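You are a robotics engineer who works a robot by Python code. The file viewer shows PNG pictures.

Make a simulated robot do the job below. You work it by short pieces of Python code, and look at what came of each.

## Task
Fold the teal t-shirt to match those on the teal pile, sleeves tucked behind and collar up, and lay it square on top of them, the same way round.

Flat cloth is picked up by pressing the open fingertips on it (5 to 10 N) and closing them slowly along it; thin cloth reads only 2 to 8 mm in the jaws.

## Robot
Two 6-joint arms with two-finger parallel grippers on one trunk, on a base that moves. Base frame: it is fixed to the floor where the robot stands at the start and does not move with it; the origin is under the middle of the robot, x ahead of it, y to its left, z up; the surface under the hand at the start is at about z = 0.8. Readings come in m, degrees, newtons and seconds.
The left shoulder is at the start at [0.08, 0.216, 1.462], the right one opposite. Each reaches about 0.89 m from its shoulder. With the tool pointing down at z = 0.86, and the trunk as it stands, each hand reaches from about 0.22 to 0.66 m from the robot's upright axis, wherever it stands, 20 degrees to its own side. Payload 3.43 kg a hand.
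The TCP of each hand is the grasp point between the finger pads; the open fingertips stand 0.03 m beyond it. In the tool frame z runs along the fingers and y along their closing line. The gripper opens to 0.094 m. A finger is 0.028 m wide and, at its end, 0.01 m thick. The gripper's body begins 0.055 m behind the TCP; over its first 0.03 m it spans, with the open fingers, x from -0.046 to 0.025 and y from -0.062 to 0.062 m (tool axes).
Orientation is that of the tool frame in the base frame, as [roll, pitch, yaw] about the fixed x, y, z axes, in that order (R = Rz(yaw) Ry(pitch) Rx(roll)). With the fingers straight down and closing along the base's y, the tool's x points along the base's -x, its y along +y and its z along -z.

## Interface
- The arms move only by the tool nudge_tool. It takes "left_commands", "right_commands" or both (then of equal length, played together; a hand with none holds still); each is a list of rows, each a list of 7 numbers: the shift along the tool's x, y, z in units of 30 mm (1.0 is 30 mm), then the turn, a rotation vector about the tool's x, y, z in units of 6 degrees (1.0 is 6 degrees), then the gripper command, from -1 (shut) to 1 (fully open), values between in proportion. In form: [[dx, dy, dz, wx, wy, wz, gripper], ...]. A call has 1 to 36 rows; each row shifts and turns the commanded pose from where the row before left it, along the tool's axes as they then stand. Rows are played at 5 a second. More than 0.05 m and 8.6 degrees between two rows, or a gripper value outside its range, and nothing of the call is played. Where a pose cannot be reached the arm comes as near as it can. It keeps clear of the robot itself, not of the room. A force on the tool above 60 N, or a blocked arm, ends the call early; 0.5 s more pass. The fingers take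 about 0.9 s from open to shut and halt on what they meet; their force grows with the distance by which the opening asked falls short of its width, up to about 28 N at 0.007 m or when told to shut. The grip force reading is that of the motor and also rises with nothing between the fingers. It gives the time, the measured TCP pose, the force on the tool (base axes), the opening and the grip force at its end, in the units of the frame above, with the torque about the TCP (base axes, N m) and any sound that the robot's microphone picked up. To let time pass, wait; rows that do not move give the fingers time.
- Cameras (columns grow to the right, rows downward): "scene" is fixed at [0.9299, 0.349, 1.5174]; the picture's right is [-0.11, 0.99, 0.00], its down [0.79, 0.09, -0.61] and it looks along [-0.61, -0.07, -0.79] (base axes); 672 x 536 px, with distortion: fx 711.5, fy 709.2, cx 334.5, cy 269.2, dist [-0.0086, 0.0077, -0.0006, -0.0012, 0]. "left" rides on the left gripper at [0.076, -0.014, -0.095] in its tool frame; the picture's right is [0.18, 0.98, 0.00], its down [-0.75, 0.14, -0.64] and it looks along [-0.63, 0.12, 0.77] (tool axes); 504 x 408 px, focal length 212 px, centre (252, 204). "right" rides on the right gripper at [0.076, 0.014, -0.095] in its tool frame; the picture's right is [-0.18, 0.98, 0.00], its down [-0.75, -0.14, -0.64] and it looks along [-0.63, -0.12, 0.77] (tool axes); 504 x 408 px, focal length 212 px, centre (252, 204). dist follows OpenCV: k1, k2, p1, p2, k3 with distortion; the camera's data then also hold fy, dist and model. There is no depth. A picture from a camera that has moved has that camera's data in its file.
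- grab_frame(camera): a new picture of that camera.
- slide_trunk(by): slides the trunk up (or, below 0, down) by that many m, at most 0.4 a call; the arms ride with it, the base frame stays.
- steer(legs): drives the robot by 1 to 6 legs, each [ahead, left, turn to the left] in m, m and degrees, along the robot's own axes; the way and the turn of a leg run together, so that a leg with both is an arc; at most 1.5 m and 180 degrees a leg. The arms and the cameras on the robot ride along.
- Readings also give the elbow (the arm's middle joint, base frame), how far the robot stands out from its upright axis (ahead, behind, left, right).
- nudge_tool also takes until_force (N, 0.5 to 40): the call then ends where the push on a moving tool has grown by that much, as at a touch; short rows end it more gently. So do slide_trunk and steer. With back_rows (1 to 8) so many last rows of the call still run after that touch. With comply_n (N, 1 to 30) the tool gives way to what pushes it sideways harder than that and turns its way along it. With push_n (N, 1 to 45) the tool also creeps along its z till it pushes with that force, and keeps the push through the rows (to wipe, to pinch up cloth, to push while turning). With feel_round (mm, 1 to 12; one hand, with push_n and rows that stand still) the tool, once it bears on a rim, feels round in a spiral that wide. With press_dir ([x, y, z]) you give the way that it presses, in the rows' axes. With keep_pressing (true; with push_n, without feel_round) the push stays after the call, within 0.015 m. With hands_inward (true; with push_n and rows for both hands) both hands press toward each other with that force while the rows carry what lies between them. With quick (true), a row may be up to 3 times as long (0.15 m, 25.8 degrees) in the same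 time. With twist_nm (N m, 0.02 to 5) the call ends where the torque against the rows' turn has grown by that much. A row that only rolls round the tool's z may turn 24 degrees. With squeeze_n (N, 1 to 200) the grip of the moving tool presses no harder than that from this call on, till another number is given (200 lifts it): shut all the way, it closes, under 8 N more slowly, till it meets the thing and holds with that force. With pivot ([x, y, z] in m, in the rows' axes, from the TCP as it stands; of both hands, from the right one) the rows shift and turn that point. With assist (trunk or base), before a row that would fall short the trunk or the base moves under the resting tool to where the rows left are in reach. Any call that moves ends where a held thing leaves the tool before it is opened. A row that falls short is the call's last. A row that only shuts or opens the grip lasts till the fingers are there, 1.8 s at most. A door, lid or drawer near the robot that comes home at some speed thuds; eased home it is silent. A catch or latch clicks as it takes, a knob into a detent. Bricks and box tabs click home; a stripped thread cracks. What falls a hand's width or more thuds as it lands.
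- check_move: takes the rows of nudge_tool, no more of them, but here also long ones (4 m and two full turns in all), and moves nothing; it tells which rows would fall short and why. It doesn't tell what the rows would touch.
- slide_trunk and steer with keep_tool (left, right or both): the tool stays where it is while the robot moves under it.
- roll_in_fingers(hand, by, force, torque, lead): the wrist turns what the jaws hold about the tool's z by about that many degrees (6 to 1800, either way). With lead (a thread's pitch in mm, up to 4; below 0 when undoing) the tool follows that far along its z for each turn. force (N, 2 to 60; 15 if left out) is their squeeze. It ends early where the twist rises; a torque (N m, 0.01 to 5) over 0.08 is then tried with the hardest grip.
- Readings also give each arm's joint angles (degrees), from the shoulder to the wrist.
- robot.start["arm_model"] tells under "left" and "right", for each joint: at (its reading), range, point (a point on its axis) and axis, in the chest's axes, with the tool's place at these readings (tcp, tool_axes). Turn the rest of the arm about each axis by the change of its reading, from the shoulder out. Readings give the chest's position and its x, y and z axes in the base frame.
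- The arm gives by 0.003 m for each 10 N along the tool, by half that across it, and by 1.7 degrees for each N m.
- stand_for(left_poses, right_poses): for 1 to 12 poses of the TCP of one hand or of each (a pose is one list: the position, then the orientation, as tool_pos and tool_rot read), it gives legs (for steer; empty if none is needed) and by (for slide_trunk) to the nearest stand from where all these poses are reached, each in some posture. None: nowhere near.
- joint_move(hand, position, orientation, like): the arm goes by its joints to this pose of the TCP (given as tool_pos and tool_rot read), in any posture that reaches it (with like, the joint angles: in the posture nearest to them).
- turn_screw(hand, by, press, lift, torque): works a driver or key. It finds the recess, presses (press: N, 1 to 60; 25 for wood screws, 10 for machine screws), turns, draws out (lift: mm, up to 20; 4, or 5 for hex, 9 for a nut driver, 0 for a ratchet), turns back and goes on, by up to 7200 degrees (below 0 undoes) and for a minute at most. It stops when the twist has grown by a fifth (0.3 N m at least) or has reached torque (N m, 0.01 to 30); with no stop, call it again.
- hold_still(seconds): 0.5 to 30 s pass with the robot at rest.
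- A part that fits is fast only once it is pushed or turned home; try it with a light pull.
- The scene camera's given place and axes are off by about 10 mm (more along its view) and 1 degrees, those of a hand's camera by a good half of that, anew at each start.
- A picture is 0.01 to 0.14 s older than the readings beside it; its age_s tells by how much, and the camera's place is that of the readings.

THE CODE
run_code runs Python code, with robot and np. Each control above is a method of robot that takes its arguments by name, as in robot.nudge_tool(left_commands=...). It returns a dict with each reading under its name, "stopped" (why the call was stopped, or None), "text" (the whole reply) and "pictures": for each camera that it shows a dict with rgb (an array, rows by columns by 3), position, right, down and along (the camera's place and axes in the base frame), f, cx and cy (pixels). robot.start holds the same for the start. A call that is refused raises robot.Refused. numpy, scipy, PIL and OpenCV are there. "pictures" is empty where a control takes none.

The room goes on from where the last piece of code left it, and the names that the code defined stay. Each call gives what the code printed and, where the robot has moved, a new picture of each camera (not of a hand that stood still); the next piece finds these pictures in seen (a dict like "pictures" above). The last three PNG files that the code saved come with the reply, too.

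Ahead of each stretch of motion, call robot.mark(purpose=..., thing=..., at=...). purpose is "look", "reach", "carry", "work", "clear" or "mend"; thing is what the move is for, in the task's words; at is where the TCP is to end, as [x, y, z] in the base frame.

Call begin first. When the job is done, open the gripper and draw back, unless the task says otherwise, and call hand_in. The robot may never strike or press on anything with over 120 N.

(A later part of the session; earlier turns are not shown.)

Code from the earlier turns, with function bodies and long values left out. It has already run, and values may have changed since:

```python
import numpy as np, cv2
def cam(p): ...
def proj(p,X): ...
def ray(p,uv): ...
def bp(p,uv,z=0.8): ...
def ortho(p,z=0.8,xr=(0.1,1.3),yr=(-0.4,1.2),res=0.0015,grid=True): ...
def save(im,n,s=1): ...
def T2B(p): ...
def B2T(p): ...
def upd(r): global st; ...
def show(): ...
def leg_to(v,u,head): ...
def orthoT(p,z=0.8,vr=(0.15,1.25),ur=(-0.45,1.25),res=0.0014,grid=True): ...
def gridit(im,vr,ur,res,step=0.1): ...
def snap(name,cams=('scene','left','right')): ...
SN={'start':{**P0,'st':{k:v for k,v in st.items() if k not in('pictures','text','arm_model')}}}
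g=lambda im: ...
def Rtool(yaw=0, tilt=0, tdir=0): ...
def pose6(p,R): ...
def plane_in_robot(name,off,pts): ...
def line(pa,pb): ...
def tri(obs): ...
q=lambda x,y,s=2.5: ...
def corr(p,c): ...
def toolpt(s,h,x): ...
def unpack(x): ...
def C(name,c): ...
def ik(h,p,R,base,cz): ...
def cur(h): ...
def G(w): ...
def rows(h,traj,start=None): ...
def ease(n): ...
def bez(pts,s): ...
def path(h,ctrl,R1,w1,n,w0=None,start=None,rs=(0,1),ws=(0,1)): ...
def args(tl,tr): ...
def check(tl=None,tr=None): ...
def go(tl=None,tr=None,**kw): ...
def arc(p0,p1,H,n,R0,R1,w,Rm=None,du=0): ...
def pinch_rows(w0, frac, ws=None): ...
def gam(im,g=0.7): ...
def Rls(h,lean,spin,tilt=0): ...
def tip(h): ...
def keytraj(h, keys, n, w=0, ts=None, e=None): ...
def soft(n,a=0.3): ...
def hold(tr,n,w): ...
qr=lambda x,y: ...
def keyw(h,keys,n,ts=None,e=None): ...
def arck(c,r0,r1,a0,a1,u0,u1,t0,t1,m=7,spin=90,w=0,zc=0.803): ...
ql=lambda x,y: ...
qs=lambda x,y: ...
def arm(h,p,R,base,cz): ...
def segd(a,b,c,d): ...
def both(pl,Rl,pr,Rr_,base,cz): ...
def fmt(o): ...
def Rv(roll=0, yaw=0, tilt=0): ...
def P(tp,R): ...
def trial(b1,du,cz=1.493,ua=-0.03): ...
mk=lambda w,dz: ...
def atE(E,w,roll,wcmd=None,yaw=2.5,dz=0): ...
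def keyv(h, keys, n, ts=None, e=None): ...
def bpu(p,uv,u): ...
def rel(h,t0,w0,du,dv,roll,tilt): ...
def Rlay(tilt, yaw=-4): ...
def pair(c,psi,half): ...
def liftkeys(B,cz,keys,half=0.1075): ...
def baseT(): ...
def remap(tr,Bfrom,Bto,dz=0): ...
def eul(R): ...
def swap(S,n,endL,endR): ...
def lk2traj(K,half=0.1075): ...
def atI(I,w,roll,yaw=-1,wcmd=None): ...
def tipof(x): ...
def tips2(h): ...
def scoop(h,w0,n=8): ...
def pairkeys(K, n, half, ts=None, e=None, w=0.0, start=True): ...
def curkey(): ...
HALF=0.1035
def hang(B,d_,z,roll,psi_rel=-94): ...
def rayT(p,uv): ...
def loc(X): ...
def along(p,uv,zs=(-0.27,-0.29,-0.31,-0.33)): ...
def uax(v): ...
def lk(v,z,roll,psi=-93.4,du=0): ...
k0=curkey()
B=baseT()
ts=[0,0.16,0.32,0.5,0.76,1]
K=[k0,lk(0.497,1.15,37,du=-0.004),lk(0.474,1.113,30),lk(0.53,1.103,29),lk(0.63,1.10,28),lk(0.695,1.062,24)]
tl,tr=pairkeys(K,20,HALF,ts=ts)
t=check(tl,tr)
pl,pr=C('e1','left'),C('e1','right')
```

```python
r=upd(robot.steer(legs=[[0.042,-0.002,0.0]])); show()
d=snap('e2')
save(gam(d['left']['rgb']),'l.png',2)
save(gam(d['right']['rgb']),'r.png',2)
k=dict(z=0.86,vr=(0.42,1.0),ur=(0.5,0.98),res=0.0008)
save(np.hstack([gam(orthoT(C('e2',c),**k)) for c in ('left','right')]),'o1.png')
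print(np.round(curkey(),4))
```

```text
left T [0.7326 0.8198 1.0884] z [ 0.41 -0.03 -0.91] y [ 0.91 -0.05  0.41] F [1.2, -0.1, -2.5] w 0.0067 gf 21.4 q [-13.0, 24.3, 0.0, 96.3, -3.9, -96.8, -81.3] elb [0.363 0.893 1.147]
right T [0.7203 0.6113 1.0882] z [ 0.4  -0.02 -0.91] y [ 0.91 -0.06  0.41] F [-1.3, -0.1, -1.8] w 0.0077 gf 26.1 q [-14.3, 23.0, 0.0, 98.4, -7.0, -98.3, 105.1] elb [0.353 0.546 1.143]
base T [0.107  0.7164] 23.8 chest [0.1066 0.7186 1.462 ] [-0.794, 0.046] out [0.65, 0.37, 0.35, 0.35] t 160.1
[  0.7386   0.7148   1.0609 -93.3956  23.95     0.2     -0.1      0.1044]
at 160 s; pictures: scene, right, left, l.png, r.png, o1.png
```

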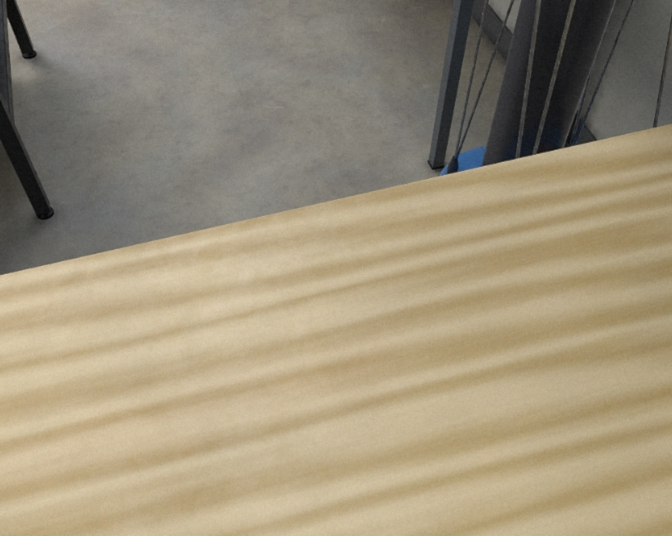

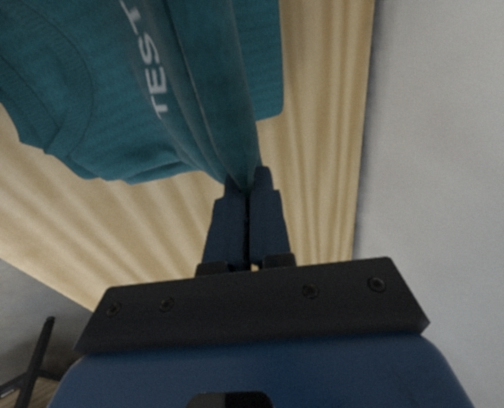

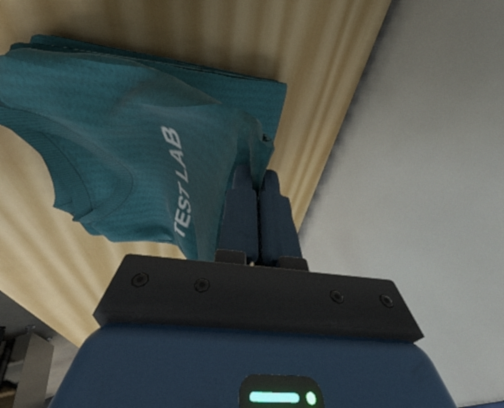

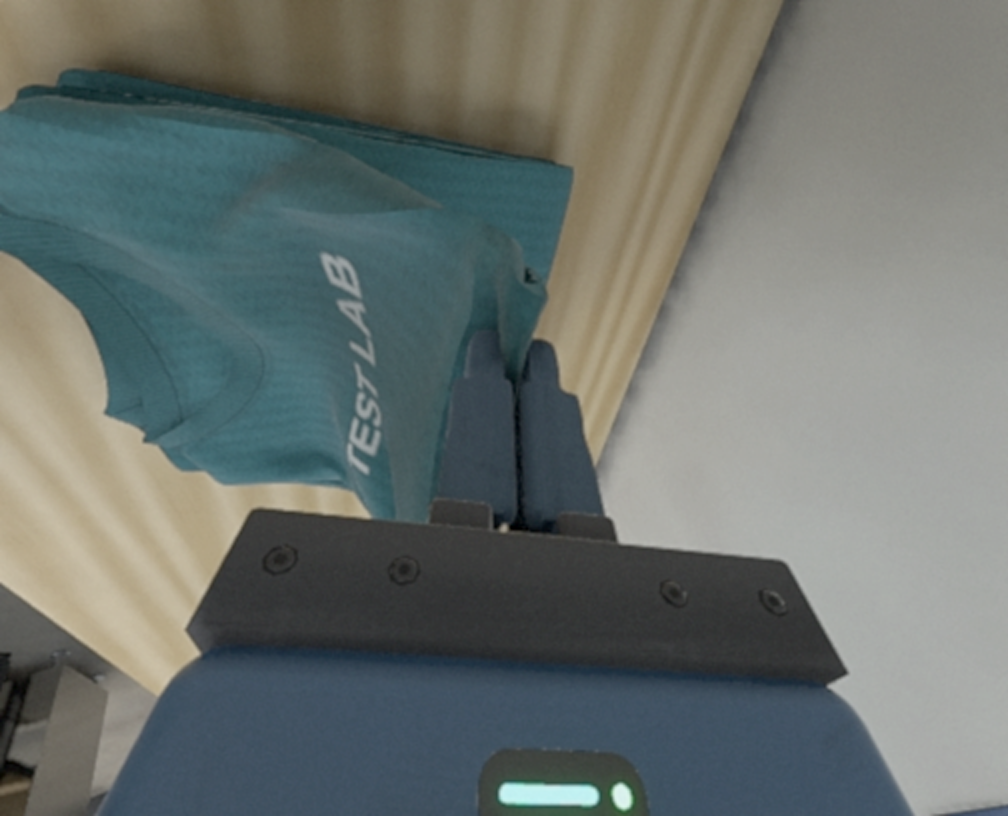

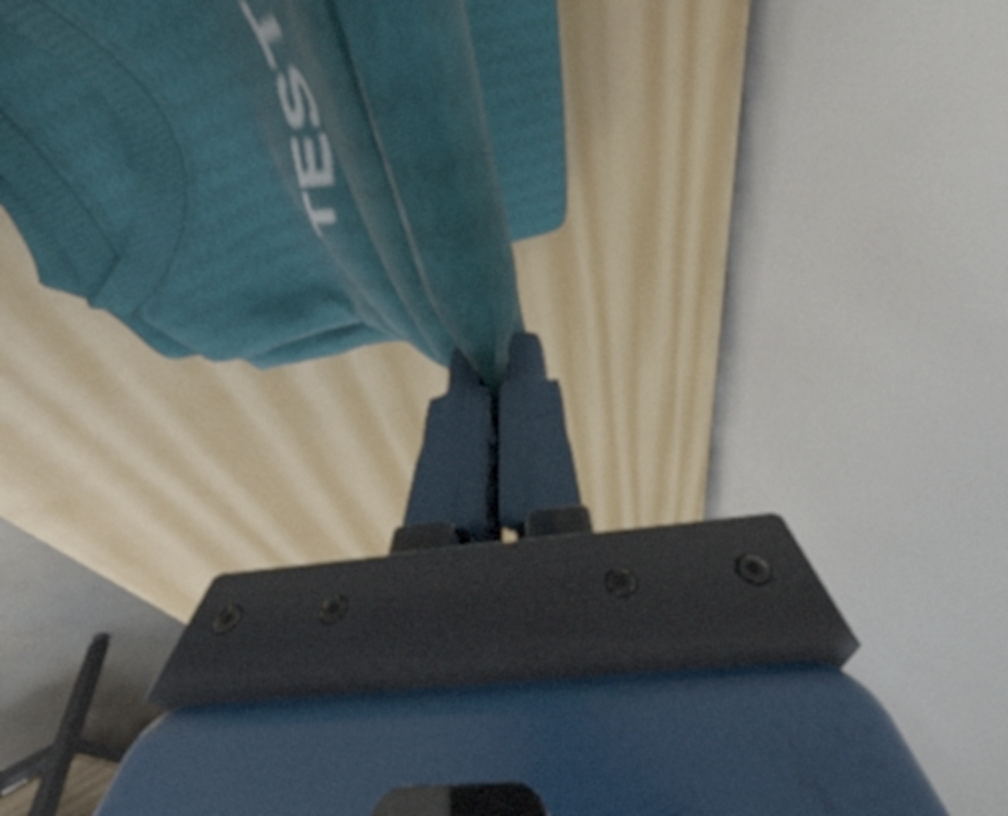

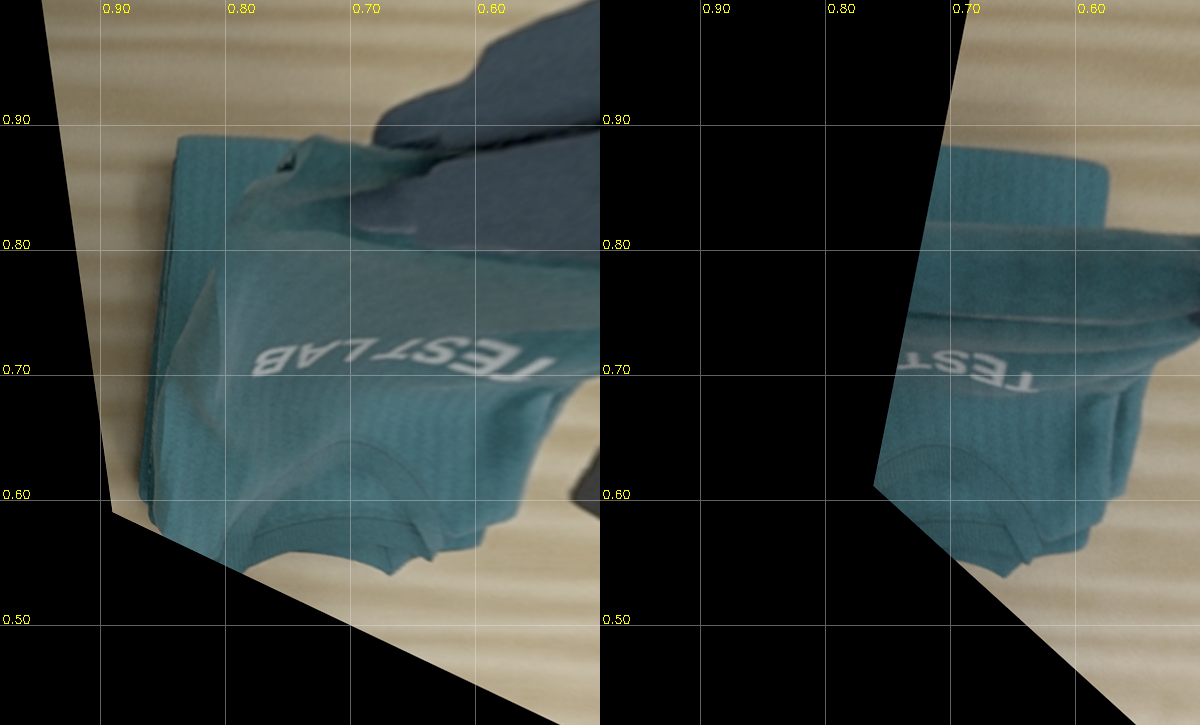

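```python
leg=leg_to(0.2,0.712,23.8); leg[2]=0.0; print(leg)
r=upd(robot.steer(legs=[leg],keep_tool='both')); show()
d=snap('e3')
print(np.round(curkey(),4))
pl,pr=C('e3','left'),C('e3','right')
k=dict(z=0.865,vr=(0.42,1.0),ur=(0.5,0.98),res=0.0008)
save(np.hstack([gam(orthoT(C('e3',c),**k)) for c in ('left','right')]),'o1.png')
k0=curkey(); B=baseT()
K=[k0,lk(0.779,1.015,21,du=-0.001),lk(0.826,0.96,17,du=-0.001),lk(0.857,0.91,13,du=-0.001),lk(0.868,0.874,10,du=-0.001)]
tl,tr=pairkeys(K,14,HALF,ts=[0,0.26,0.54,0.8,1])
for a,b in list(zip(tl,tr))[1::3]: print(fmt(both(a[0],a[1],b[0],b[1],B,1.462)))
t=check(tl,tr)
```

```text
[0.09299958123757032, -0.004210469842292064, 0.0]
left T [0.7294 0.8199 1.0899] z [ 0.41 -0.03 -0.91] y [ 0.91 -0.05  0.41] F [1.0, 0.8, -1.9] w 0.0067 gf 21.5 q [-15.5, 11.5, 0.0, 115.6, -5.0, -103.5, -79.7] elb [0.381 0.9   1.115]
right T [0.7169 0.6112 1.0901] z [ 0.41 -0.02 -0.91] y [ 0.91 -0.05  0.41] F [-1.3, -0.1, -0.4] w 0.0077 gf 26.4 q [-18.4, 10.6, 0.0, 116.9, -8.8, -104.8, 107.6] elb [0.373 0.53  1.113]
base T [0.1979 0.712 ] 23.5 chest [0.1954 0.7142 1.4621] [-0.794, 0.046] out [0.56, 0.41, 0.34, 0.36] t 163.4
[  0.7354   0.7148   1.0626 -93.437   24.1      0.2     -0.1      0.1045]
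clr 0.050 | q1 -15 q2 13 q4 110 q6 101 D 0.451 elz 1.12 | q1 -18 q2 12 q4 111 q6 102 D 0.446 elz 1.12
clr 0.050 | q1 -14 q2 18 q4 96 q6 94 D 0.511 elz 1.13 | q1 -15 q2 17 q4 98 q6 95 D 0.504 elz 1.13
clr 0.050 | q1 -12 q2 25 q4 76 q6 85 D 0.581 elz 1.15 | q1 -13 q2 23 q4 79 q6 87 D 0.573 elz 1.14
clr 0.050 | q1 -12 q2 33 q4 55 q6 76 D 0.637 elz 1.18 | q1 -12 q2 31 q4 59 q6 78 D 0.628 elz 1.17
clr 0.050 | q1 -11 q2 41 q4 36 q6 67 D 0.669 elz 1.21 | q1 -12 q2 37 q4 43 q6 70 D 0.660 elz 1.20
left_commands 14 max step 0.022 m 1.3 deg
right_commands 14 max step 0.022 m 1.3 deg
every row is in reach
at 163 s; pictures: scene, o1.png
```

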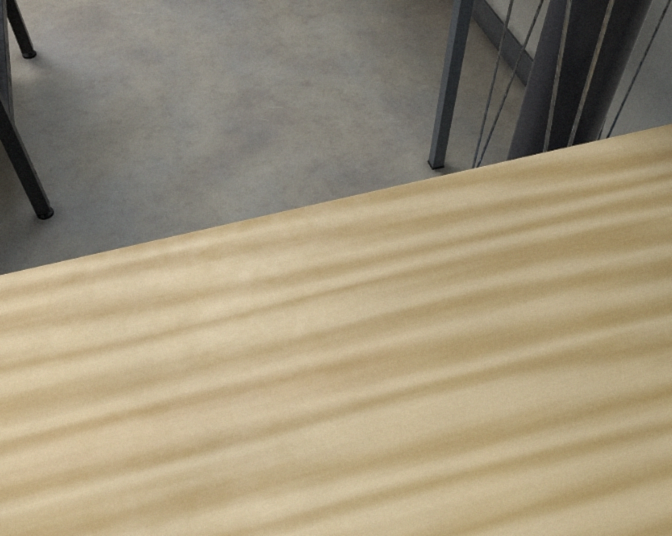

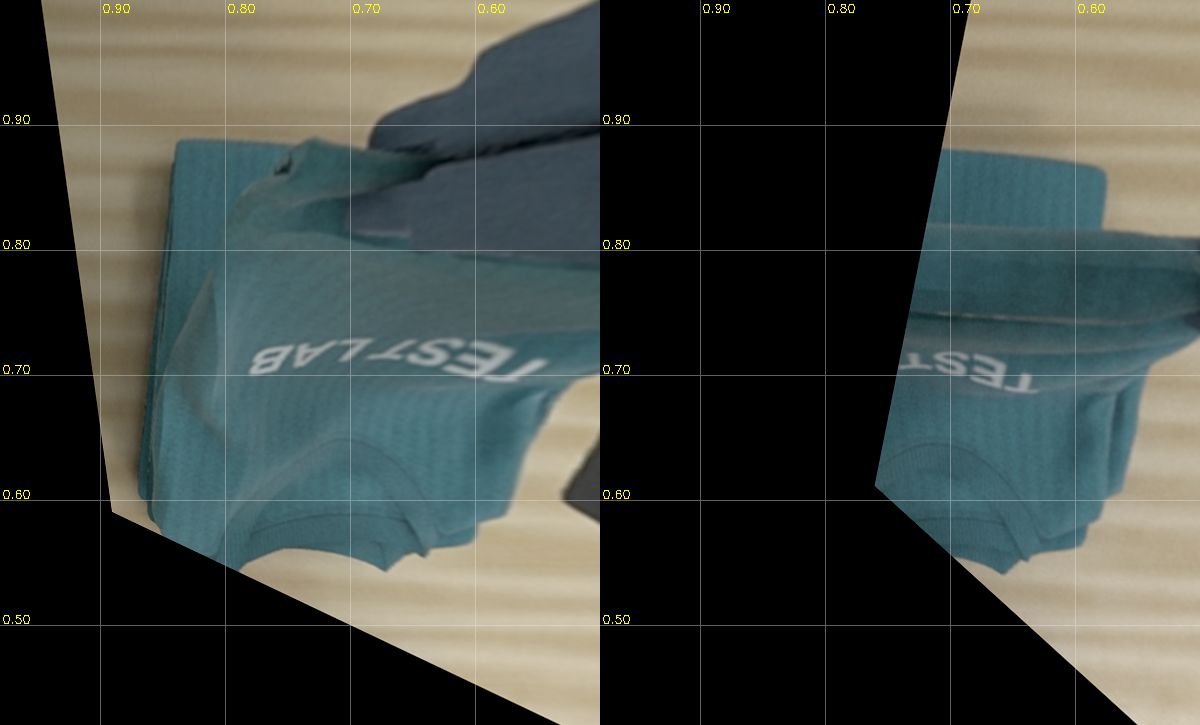

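```python
r=go(tl,tr); show()
d=snap('e4')
print(np.round(curkey(),4))
save(gam(d['left']['rgb']),'l.png',2)
save(gam(d['right']['rgb']),'r.png',2)
k=dict(z=0.865,vr=(0.5,1.0),ur=(0.5,0.98),res=0.0008)
save(np.hstack([gam(orthoT(C('e4',c),**k)) for c in ('left','right')]),'o1.png')
```

```text
left T [0.8697 0.8087 0.9052] z [ 0.18 -0.01 -0.98] y [ 0.98 -0.06  0.18] F [2.0, 0.5, 2.4] w 0.0065 gf 21.2 q [-11.8, 42.0, 0.0, 34.3, -1.8, -66.3, -81.0] elb [0.541 0.873 1.218]
right T [0.8582 0.6007 0.9067] z [ 0.18 -0.01 -0.98] y [ 0.98 -0.06  0.18] F [-0.5, -0.7, 6.1] w 0.0077 gf 25.9 q [-11.0, 37.4, 0.0, 43.1, -2.6, -70.5, 105.0] elb [0.52  0.545 1.197]
base T [0.198  0.7119] 23.5 chest [0.1953 0.714  1.4623] [-0.794, 0.046] out [0.71, 0.41, 0.34, 0.36] t 166.5
[  0.8693   0.7045   0.8764 -93.1625  10.25    -0.2     -0.1      0.1042]
at 167 s; pictures: scene, right, left, l.png, r.png, o1.png
```

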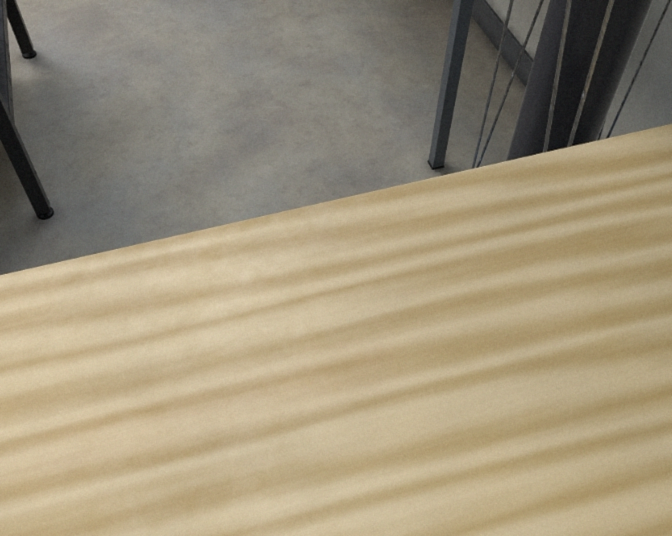

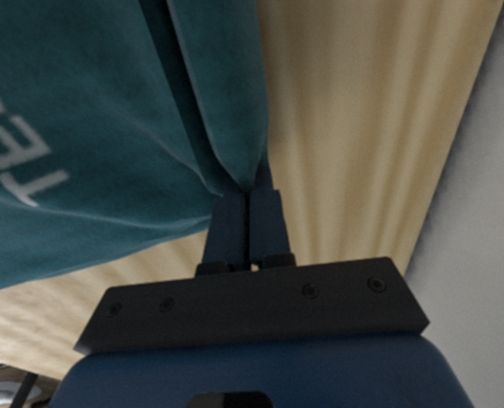

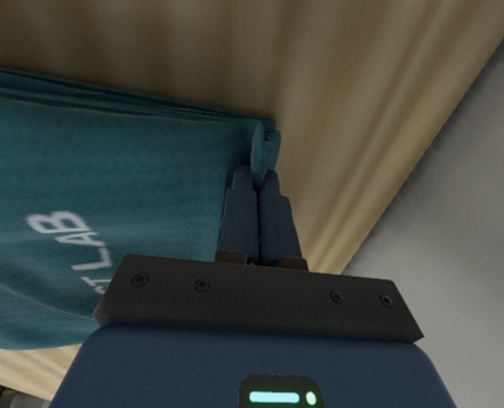

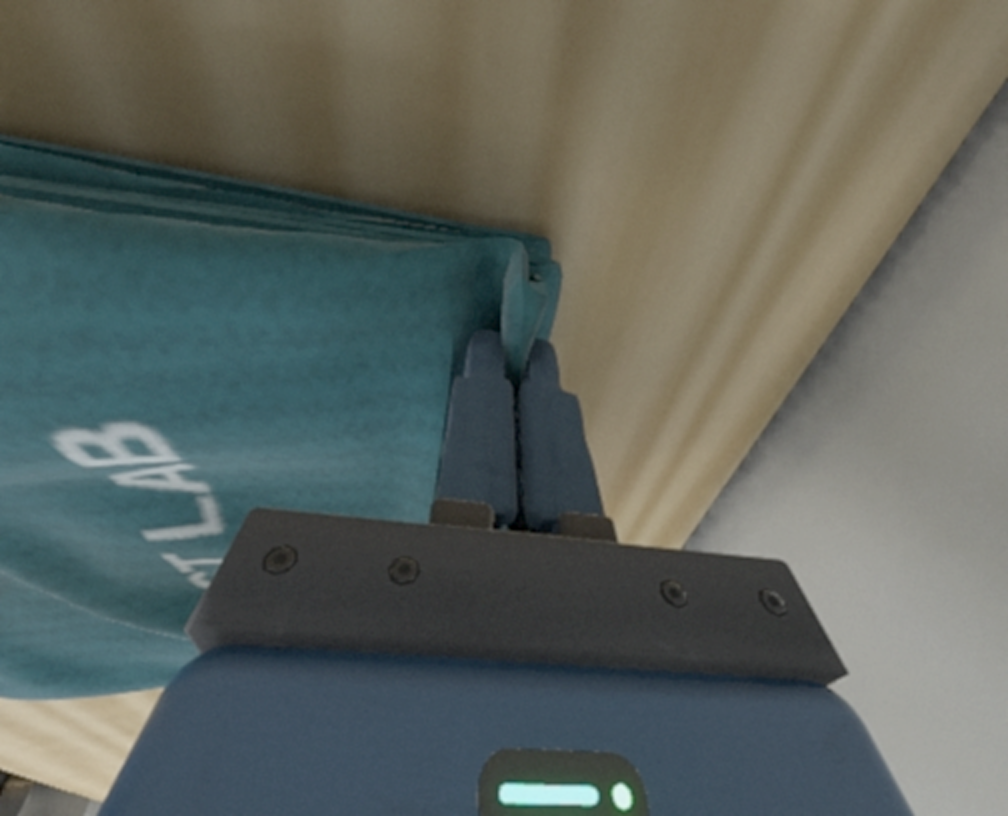

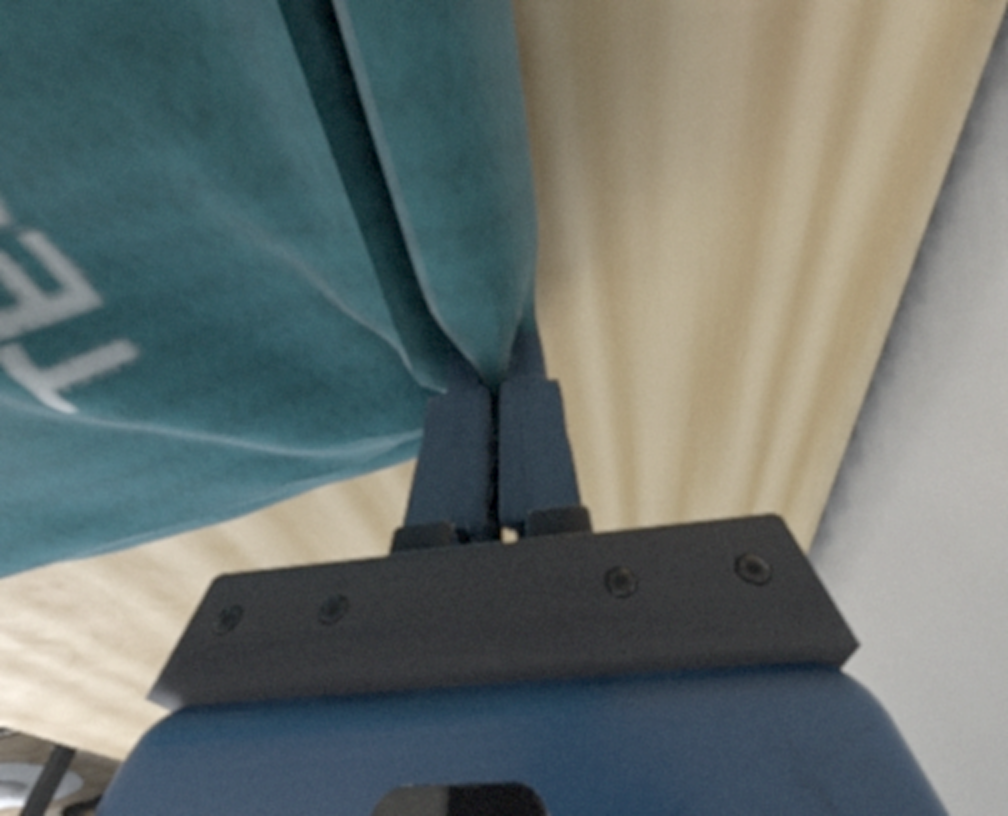

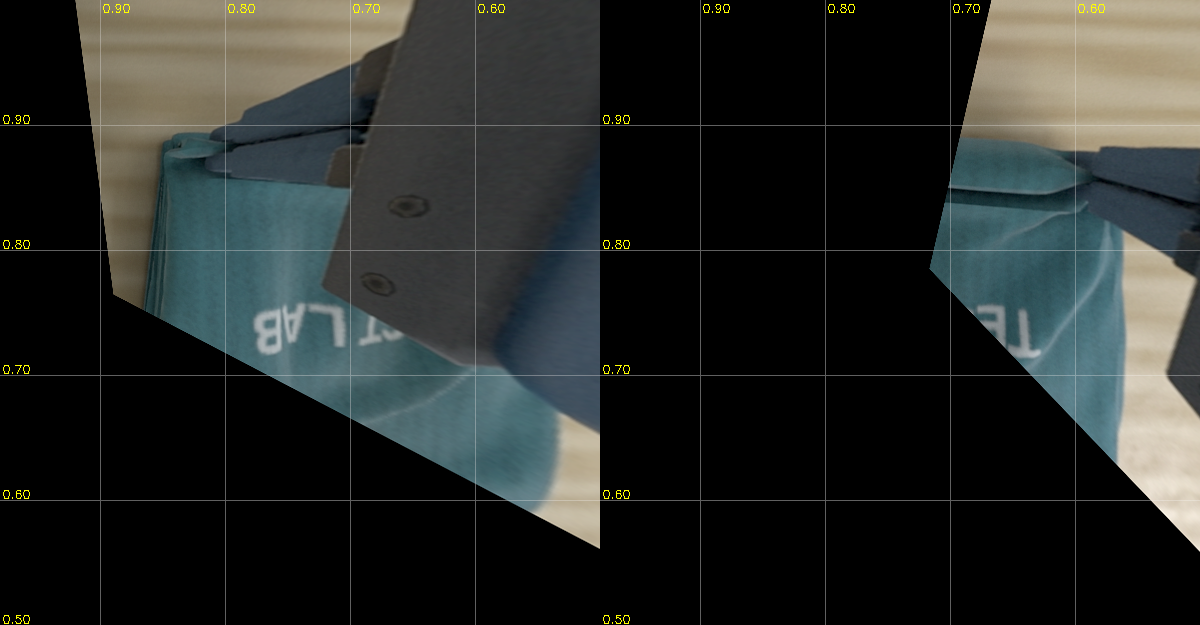

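```python
robot.mark(purpose='clear',thing='folded teal t-shirt on the teal pile',at=[float(x) for x in T2B([0.66,0.60,1.12])])
def rel2(h):
    t0=tip(h); e=eul(cur(h)[1]); ax=np.array([np.cos(np.radians(-3.3)),np.sin(np.radians(-3.3)),0])
    def k(dv,z,roll,w): p=t0+dv*ax; return [p[0],p[1],z,roll,e[1],0,w]
    a=[]
    for kk in (k(0.003,0.881,10,0.016),k(0.007,0.884,10,0.024),k(0.009,0.885,10,0.026)):
        R=Rv(*kk[3:6]); a.append((P(kk[:3],R),R,kk[6]))
    return a+keyv(h,[k(0.009,0.885,10,0.026),k(0.030,0.888,16,0.026),k(0.046,0.905,19,0.028),k(0.035,0.965,18,0.04)],9)
tl,tr=rel2('left'),rel2('right')
t=check(tl,tr)
if 'every row' in t:
    r=go(tl,tr); show()
    d=snap('e5')
    save(gam(d['left']['rgb']),'l.png',2)
    save(gam(d['right']['rgb']),'r.png',2)
    k=dict(z=0.872,vr=(0.5,1.0),ur=(0.5,0.98),res=0.0008)
    save(np.hstack([gam(orthoT(C('e5',c),**k)) for c in ('left','right')]),'o1.png')
```

```text
left_commands 12 max step 0.022 m 2.0 deg
right_commands 12 max step 0.022 m 2.0 deg
every row is in reach
left T [0.9008 0.8082 0.991 ] z [ 0.31 -0.02 -0.95] y [ 0.95 -0.06  0.31] F [0.5, -0.2, 0.0] w 0.0395 gf 0.0 q [-11.6, 38.1, 0.0, 56.2, -2.4, -76.3, -81.6] elb [0.525 0.878 1.2  ]
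right T [0.889  0.5994 0.9891] z [ 0.31 -0.02 -0.95] y [ 0.95 -0.06  0.31] F [-1.3, 0.2, 0.2] w 0.04 gf 0.1 q [-11.0, 35.5, 0.0, 60.5, -4.5, -78.5, 104.6] elb [0.511 0.544 1.189]
base T [0.1979 0.712 ] 23.5 chest [0.1967 0.7142 1.4621] [-0.794, 0.046] out [0.74, 0.41, 0.34, 0.36] t 169.5
at 170 s; pictures: scene, right, left, l.png, r.png, o1.png
```

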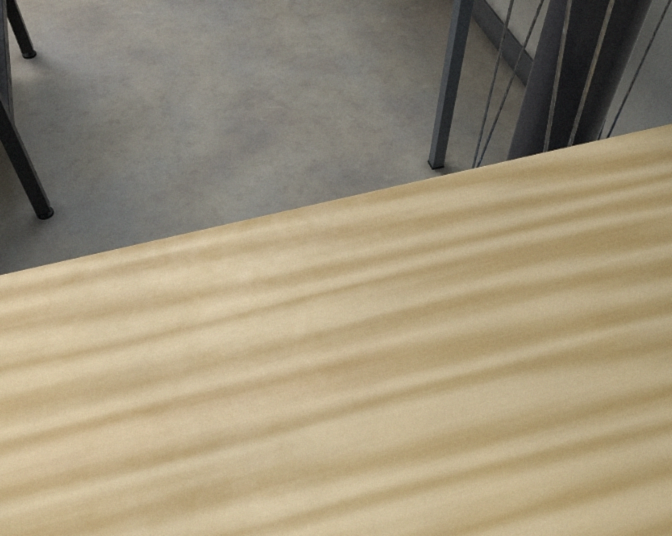

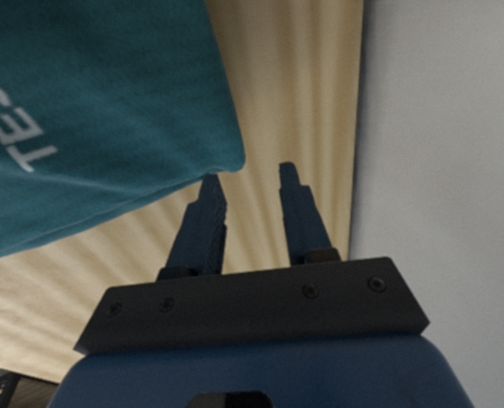

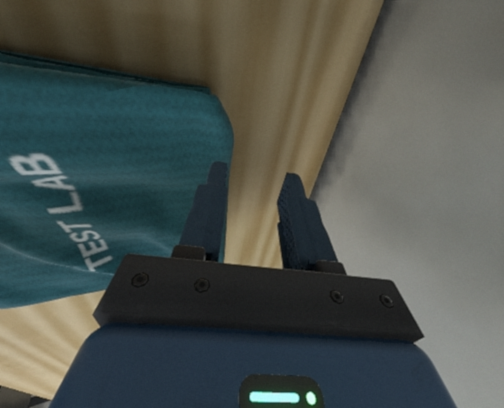

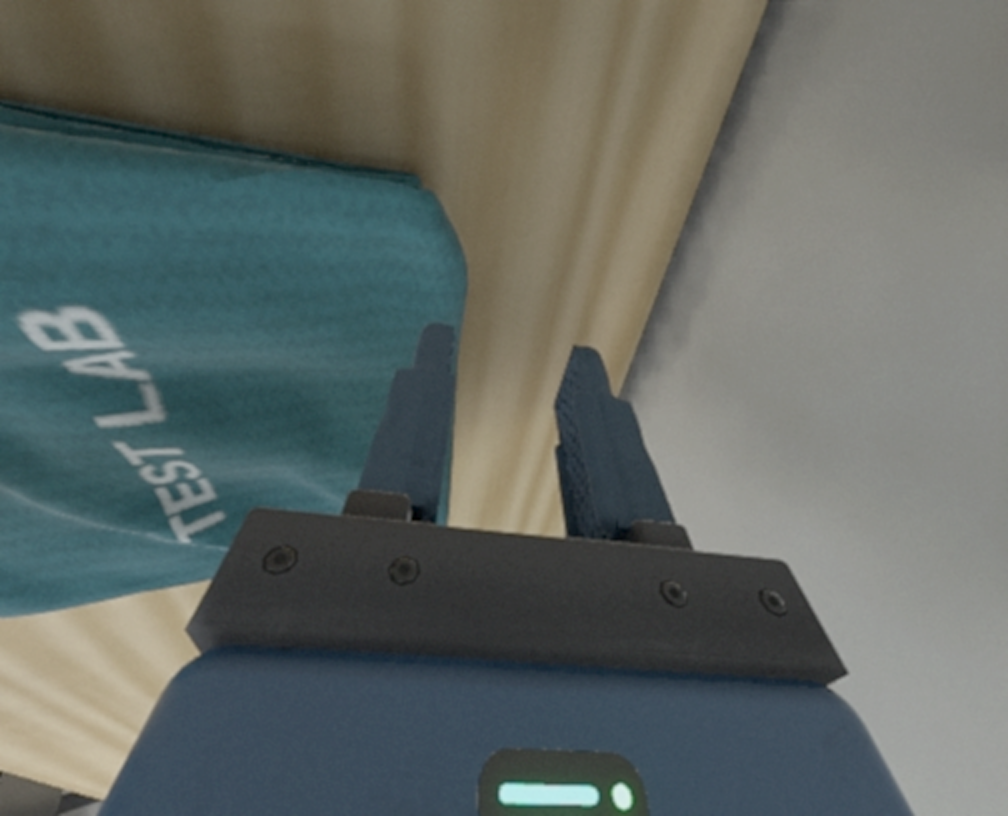

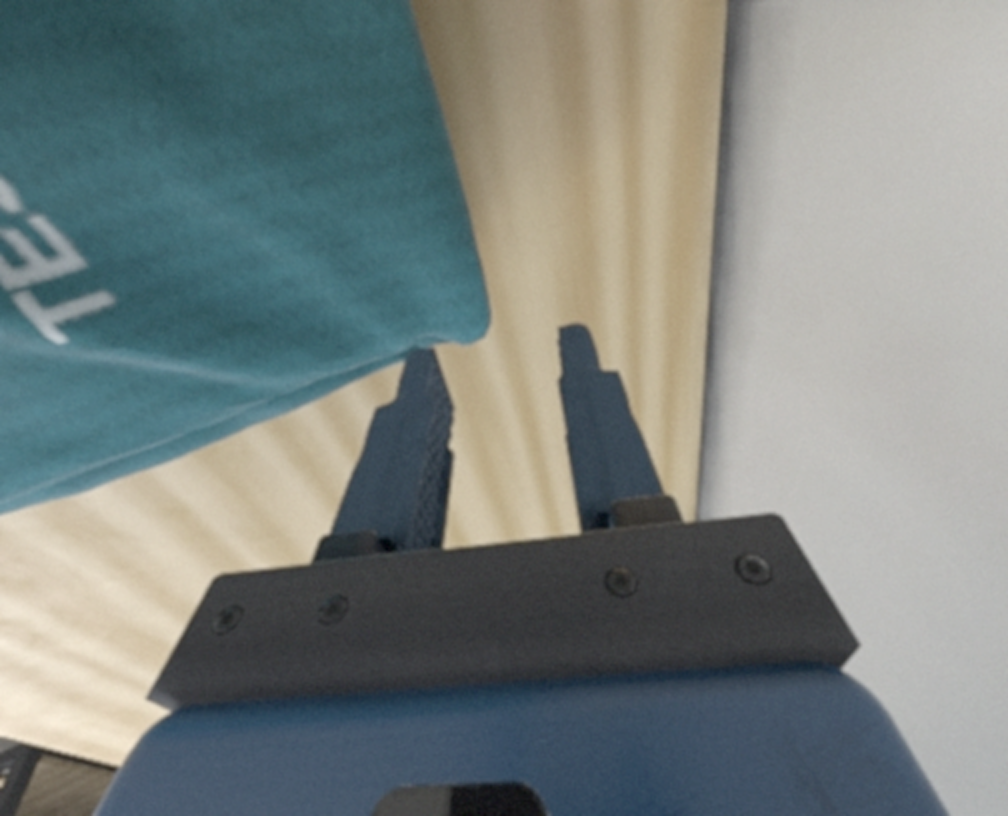

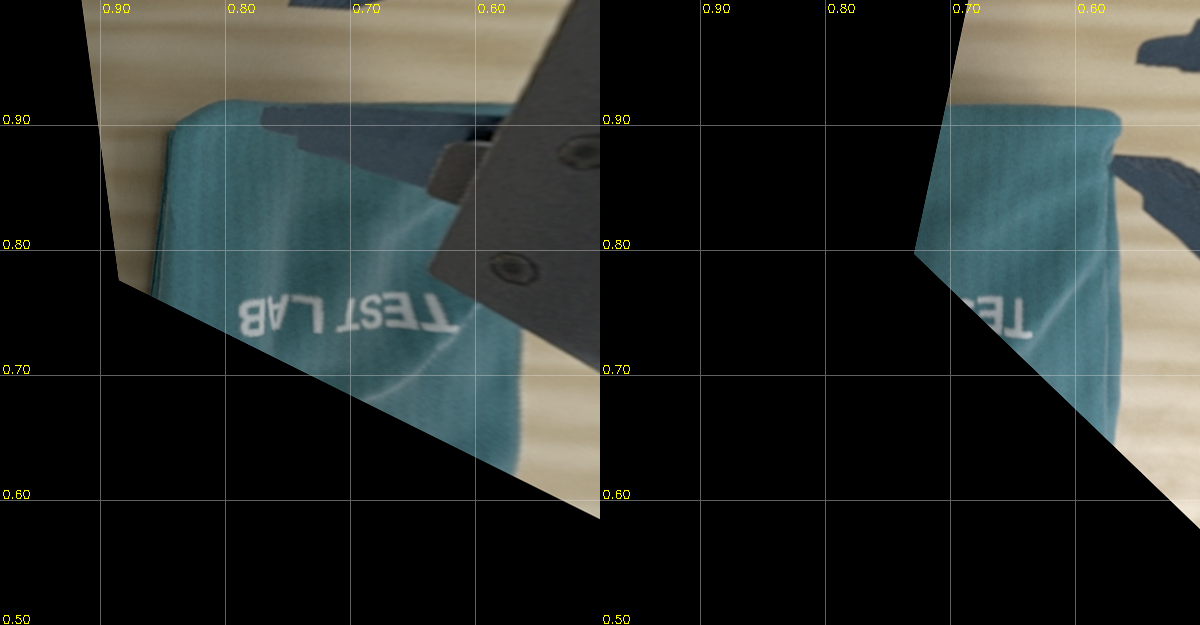

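```python
l0=[*tip('left'),*eul(cur('left')[1]),0.04]; r0=[*tip('right'),*eul(cur('right')[1]),0.04]
KL=[l0,[0.80,0.825,1.03,20,-93,0,0.065],[0.66,0.83,1.04,20,-93,0,0.094]]
KR=[r0,[0.79,0.60,1.03,20,-93,0,0.065],[0.65,0.595,1.04,20,-93,0,0.094]]
tl=keyv('left',KL,9); tr=keyv('right',KR,9)
t=check(tl,tr)
if 'every row' in t:
    r=go(tl,tr); show()
    d=snap('f0')
    save(gam(d['left']['rgb']),'l.png',2)
    save(gam(d['right']['rgb']),'r.png',2)
    k=dict(z=0.872,vr=(0.45,1.0),ur=(0.5,0.98),res=0.0008)
    save(np.hstack([gam(orthoT(C('f0',c),**k)) for c in ('left','right')]),'o1.png')
```

```text
left_commands 9 max step 0.035 m 0.6 deg
right_commands 9 max step 0.034 m 0.6 deg
every row is in reach
left T [0.6508 0.8299 1.069 ] z [ 0.34 -0.02 -0.94] y [ 0.94 -0.05  0.34] F [0.3, 0.5, -0.2] w 0.0938 gf 0.0 q [-17.4, 0.9, 0.0, 126.1, -5.3, -107.7, -77.7] elb [0.318 0.917 1.1  ]
right T [0.6403 0.5952 1.0701] z [ 0.34 -0.02 -0.94] y [ 0.94 -0.05  0.34] F [-1.3, -0.2, -0.1] w 0.094 gf 0.1 q [-19.0, -0.1, 0.0, 127.5, -7.5, -108.6, 108.1] elb [0.309 0.51  1.1  ]
base T [0.1979 0.712 ] 23.5 chest [0.1971 0.7143 1.4621] [-0.794, 0.046] out [0.52, 0.41, 0.34, 0.36] t 171.9
at 172 s; pictures: scene, right, left, l.png, r.png, o1.png
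```

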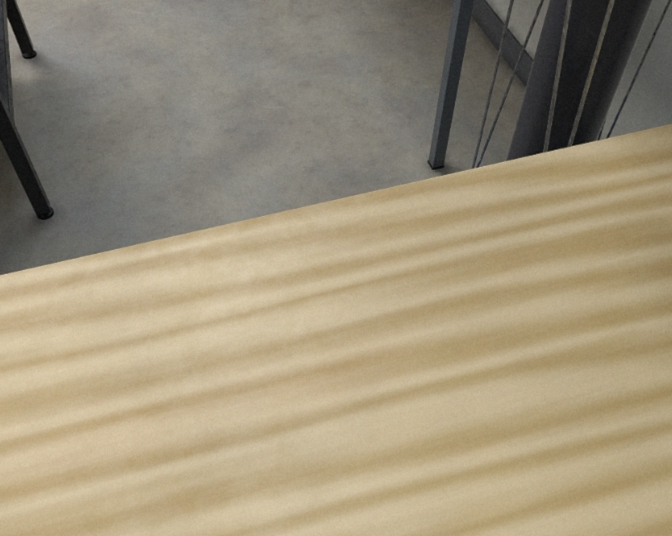

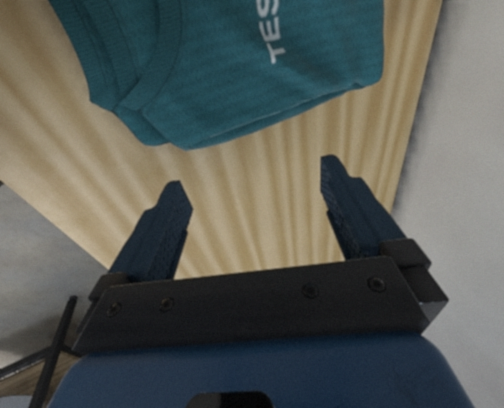

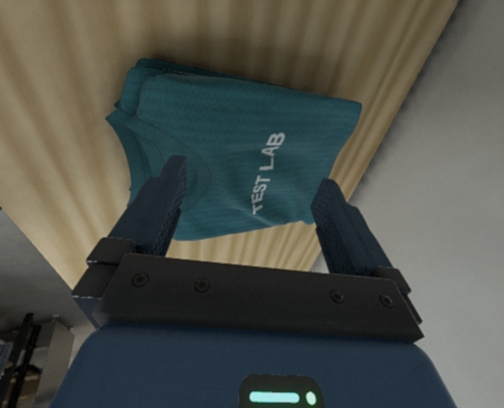

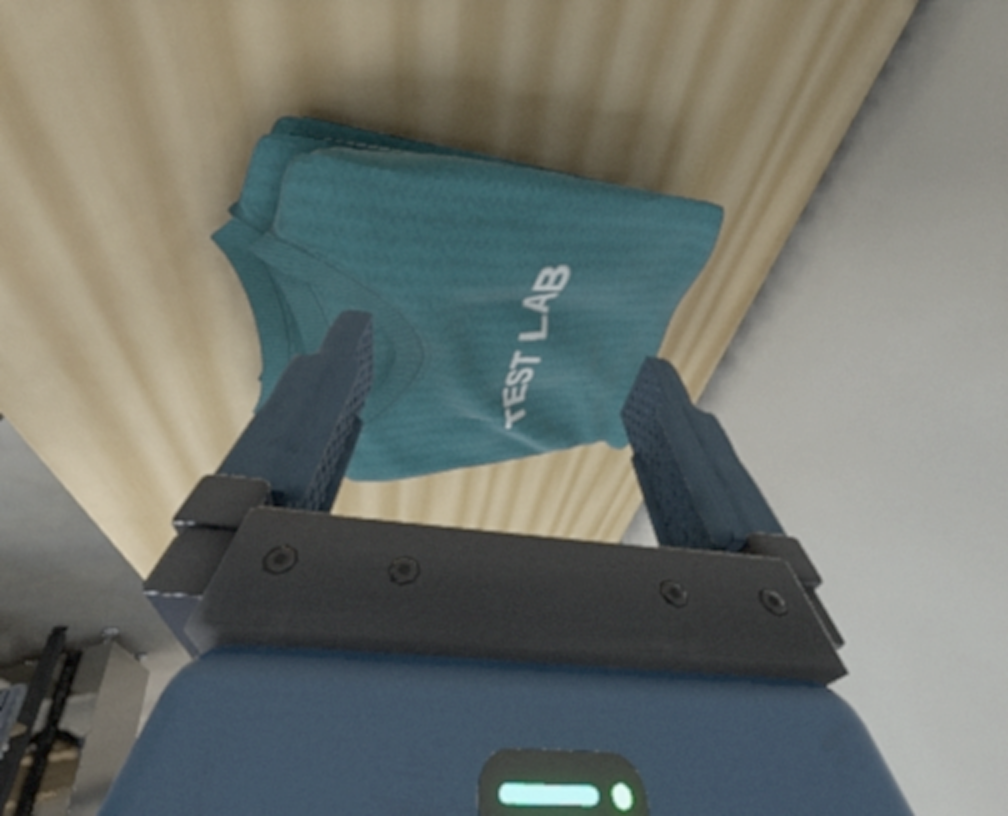

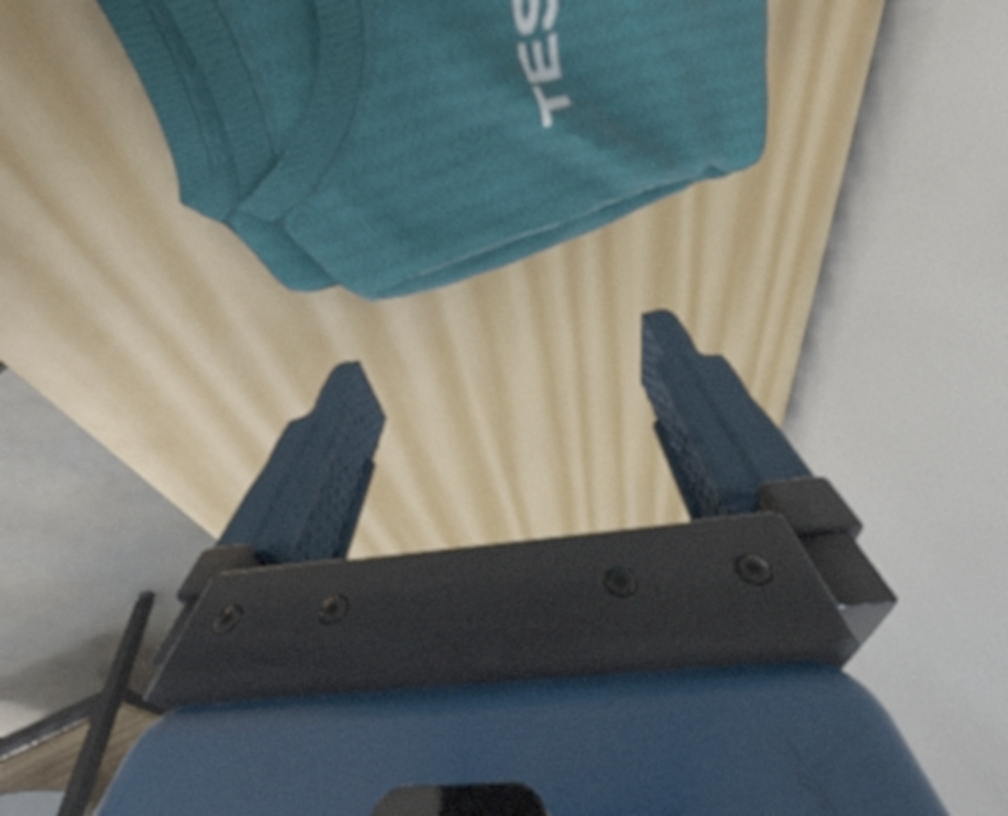

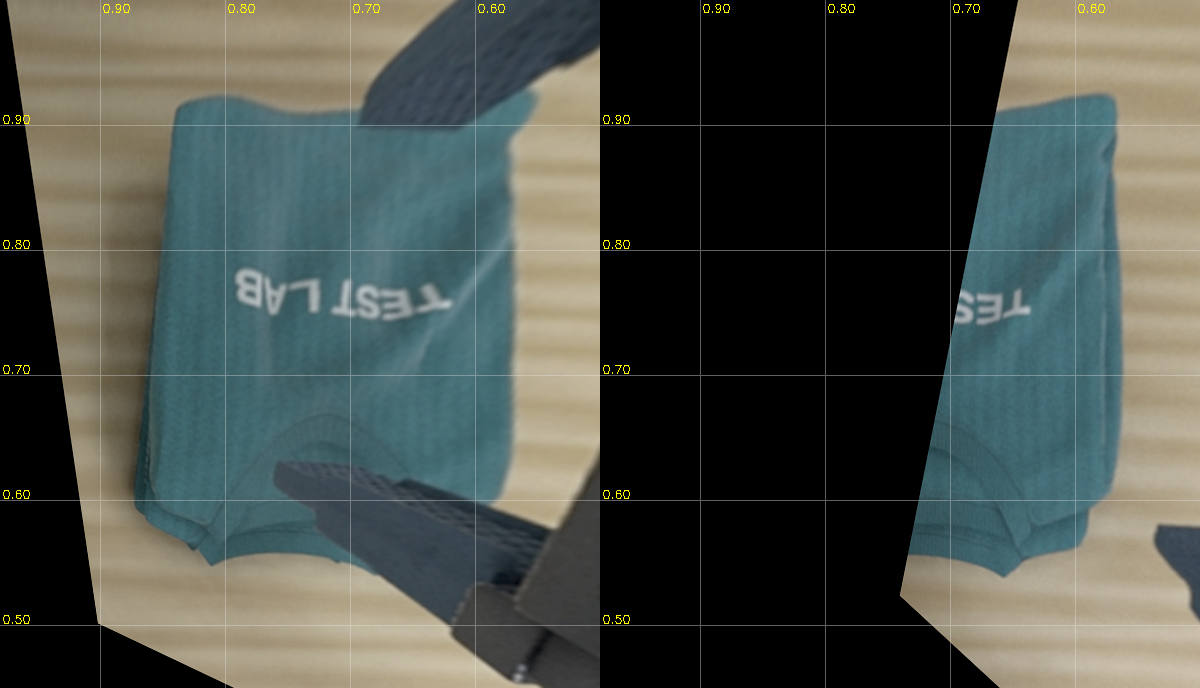

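```python
fl,fr,el_,er_=C('f0','left'),C('f0','right'),C('e5','left'),C('e5','right')
Q=lambda x,y:q(x,y,2)
print('T1 foot',tri([(fl,Q(526,416)),(fr,Q(570,103)),(el_,Q(221,518)),(er_,Q(112,298))]))
print('T1 bar end',tri([(fl,Q(508,428)),(fr,Q(547,126)),(el_,Q(185,542)),(er_,Q(60,343))]))
print('B foot',tri([(fl,Q(569,268)),(el_,Q(85,307))]))
print('far R corner',tri([(fr,Q(758,160)),(er_,Q(483,336)),(fl,Q(622,448))]))
print('far L corner',tri([(fl,Q(722,207)),(el_,Q(432,192))]))
for nm,p,uv in [('my neck L',fl,Q(250,250)),('my shoulder L',fl,Q(305,153)),('pile neck L',fl,Q(212,236)),('my neck R',fr,Q(228,220)),('my shoulder R',fr,Q(365,297)),('pile neck R',fr,Q(181,202)),('pile shoulder R',fr,Q(295,290))]:
    print(nm,[B2T(bp(p,[uv],z)[0]).round(3).tolist() for z in (0.85,0.865,0.88)])
save(gam(SN['f0']['left']['rgb'][45:250,95:260],0.55),'l.png',5)
save(gam(SN['f0']['right']['rgb'][0:170,40:260],0.6),'r.png',5)
```

```text
T1 foot (array([0.7669, 0.6454, 0.8821]), [0.0023, 0.0024, 0.0009, 0.0009])
T1 bar end (array([0.7461, 0.6391, 0.8905]), [0.0015, 0.0019, 0.0017, 0.0014])
B foot (array([0.7682, 0.8009, 0.8967]), [0.0005, 0.0005])
far R corner (array([0.9025, 0.5756, 0.8907]), [0.0008, 0.0006, 0.0004])
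far L corner (array([0.8988, 0.8425, 0.885 ]), [0.0001, 0.0001])
my neck L [[0.562, 0.795, 0.85], [0.565, 0.801, 0.865], [0.567, 0.807, 0.88]]
my shoulder L [[0.603, 0.852, 0.85], [0.603, 0.855, 0.865], [0.604, 0.858, 0.88]]
pile neck L [[0.544, 0.804, 0.85], [0.547, 0.809, 0.865], [0.55, 0.815, 0.88]]
my neck R [[0.549, 0.64, 0.85], [0.553, 0.642, 0.865], [0.557, 0.644, 0.88]]
my shoulder R [[0.603, 0.568, 0.85], [0.604, 0.573, 0.865], [0.605, 0.578, 0.88]]
pile neck R [[0.532, 0.656, 0.85], [0.537, 0.657, 0.865], [0.541, 0.658, 0.88]]
pile shoulder R [[0.562, 0.589, 0.85], [0.566, 0.593, 0.865], [0.569, 0.597, 0.88]]
at 172 s; pictures: l.png, r.png
```

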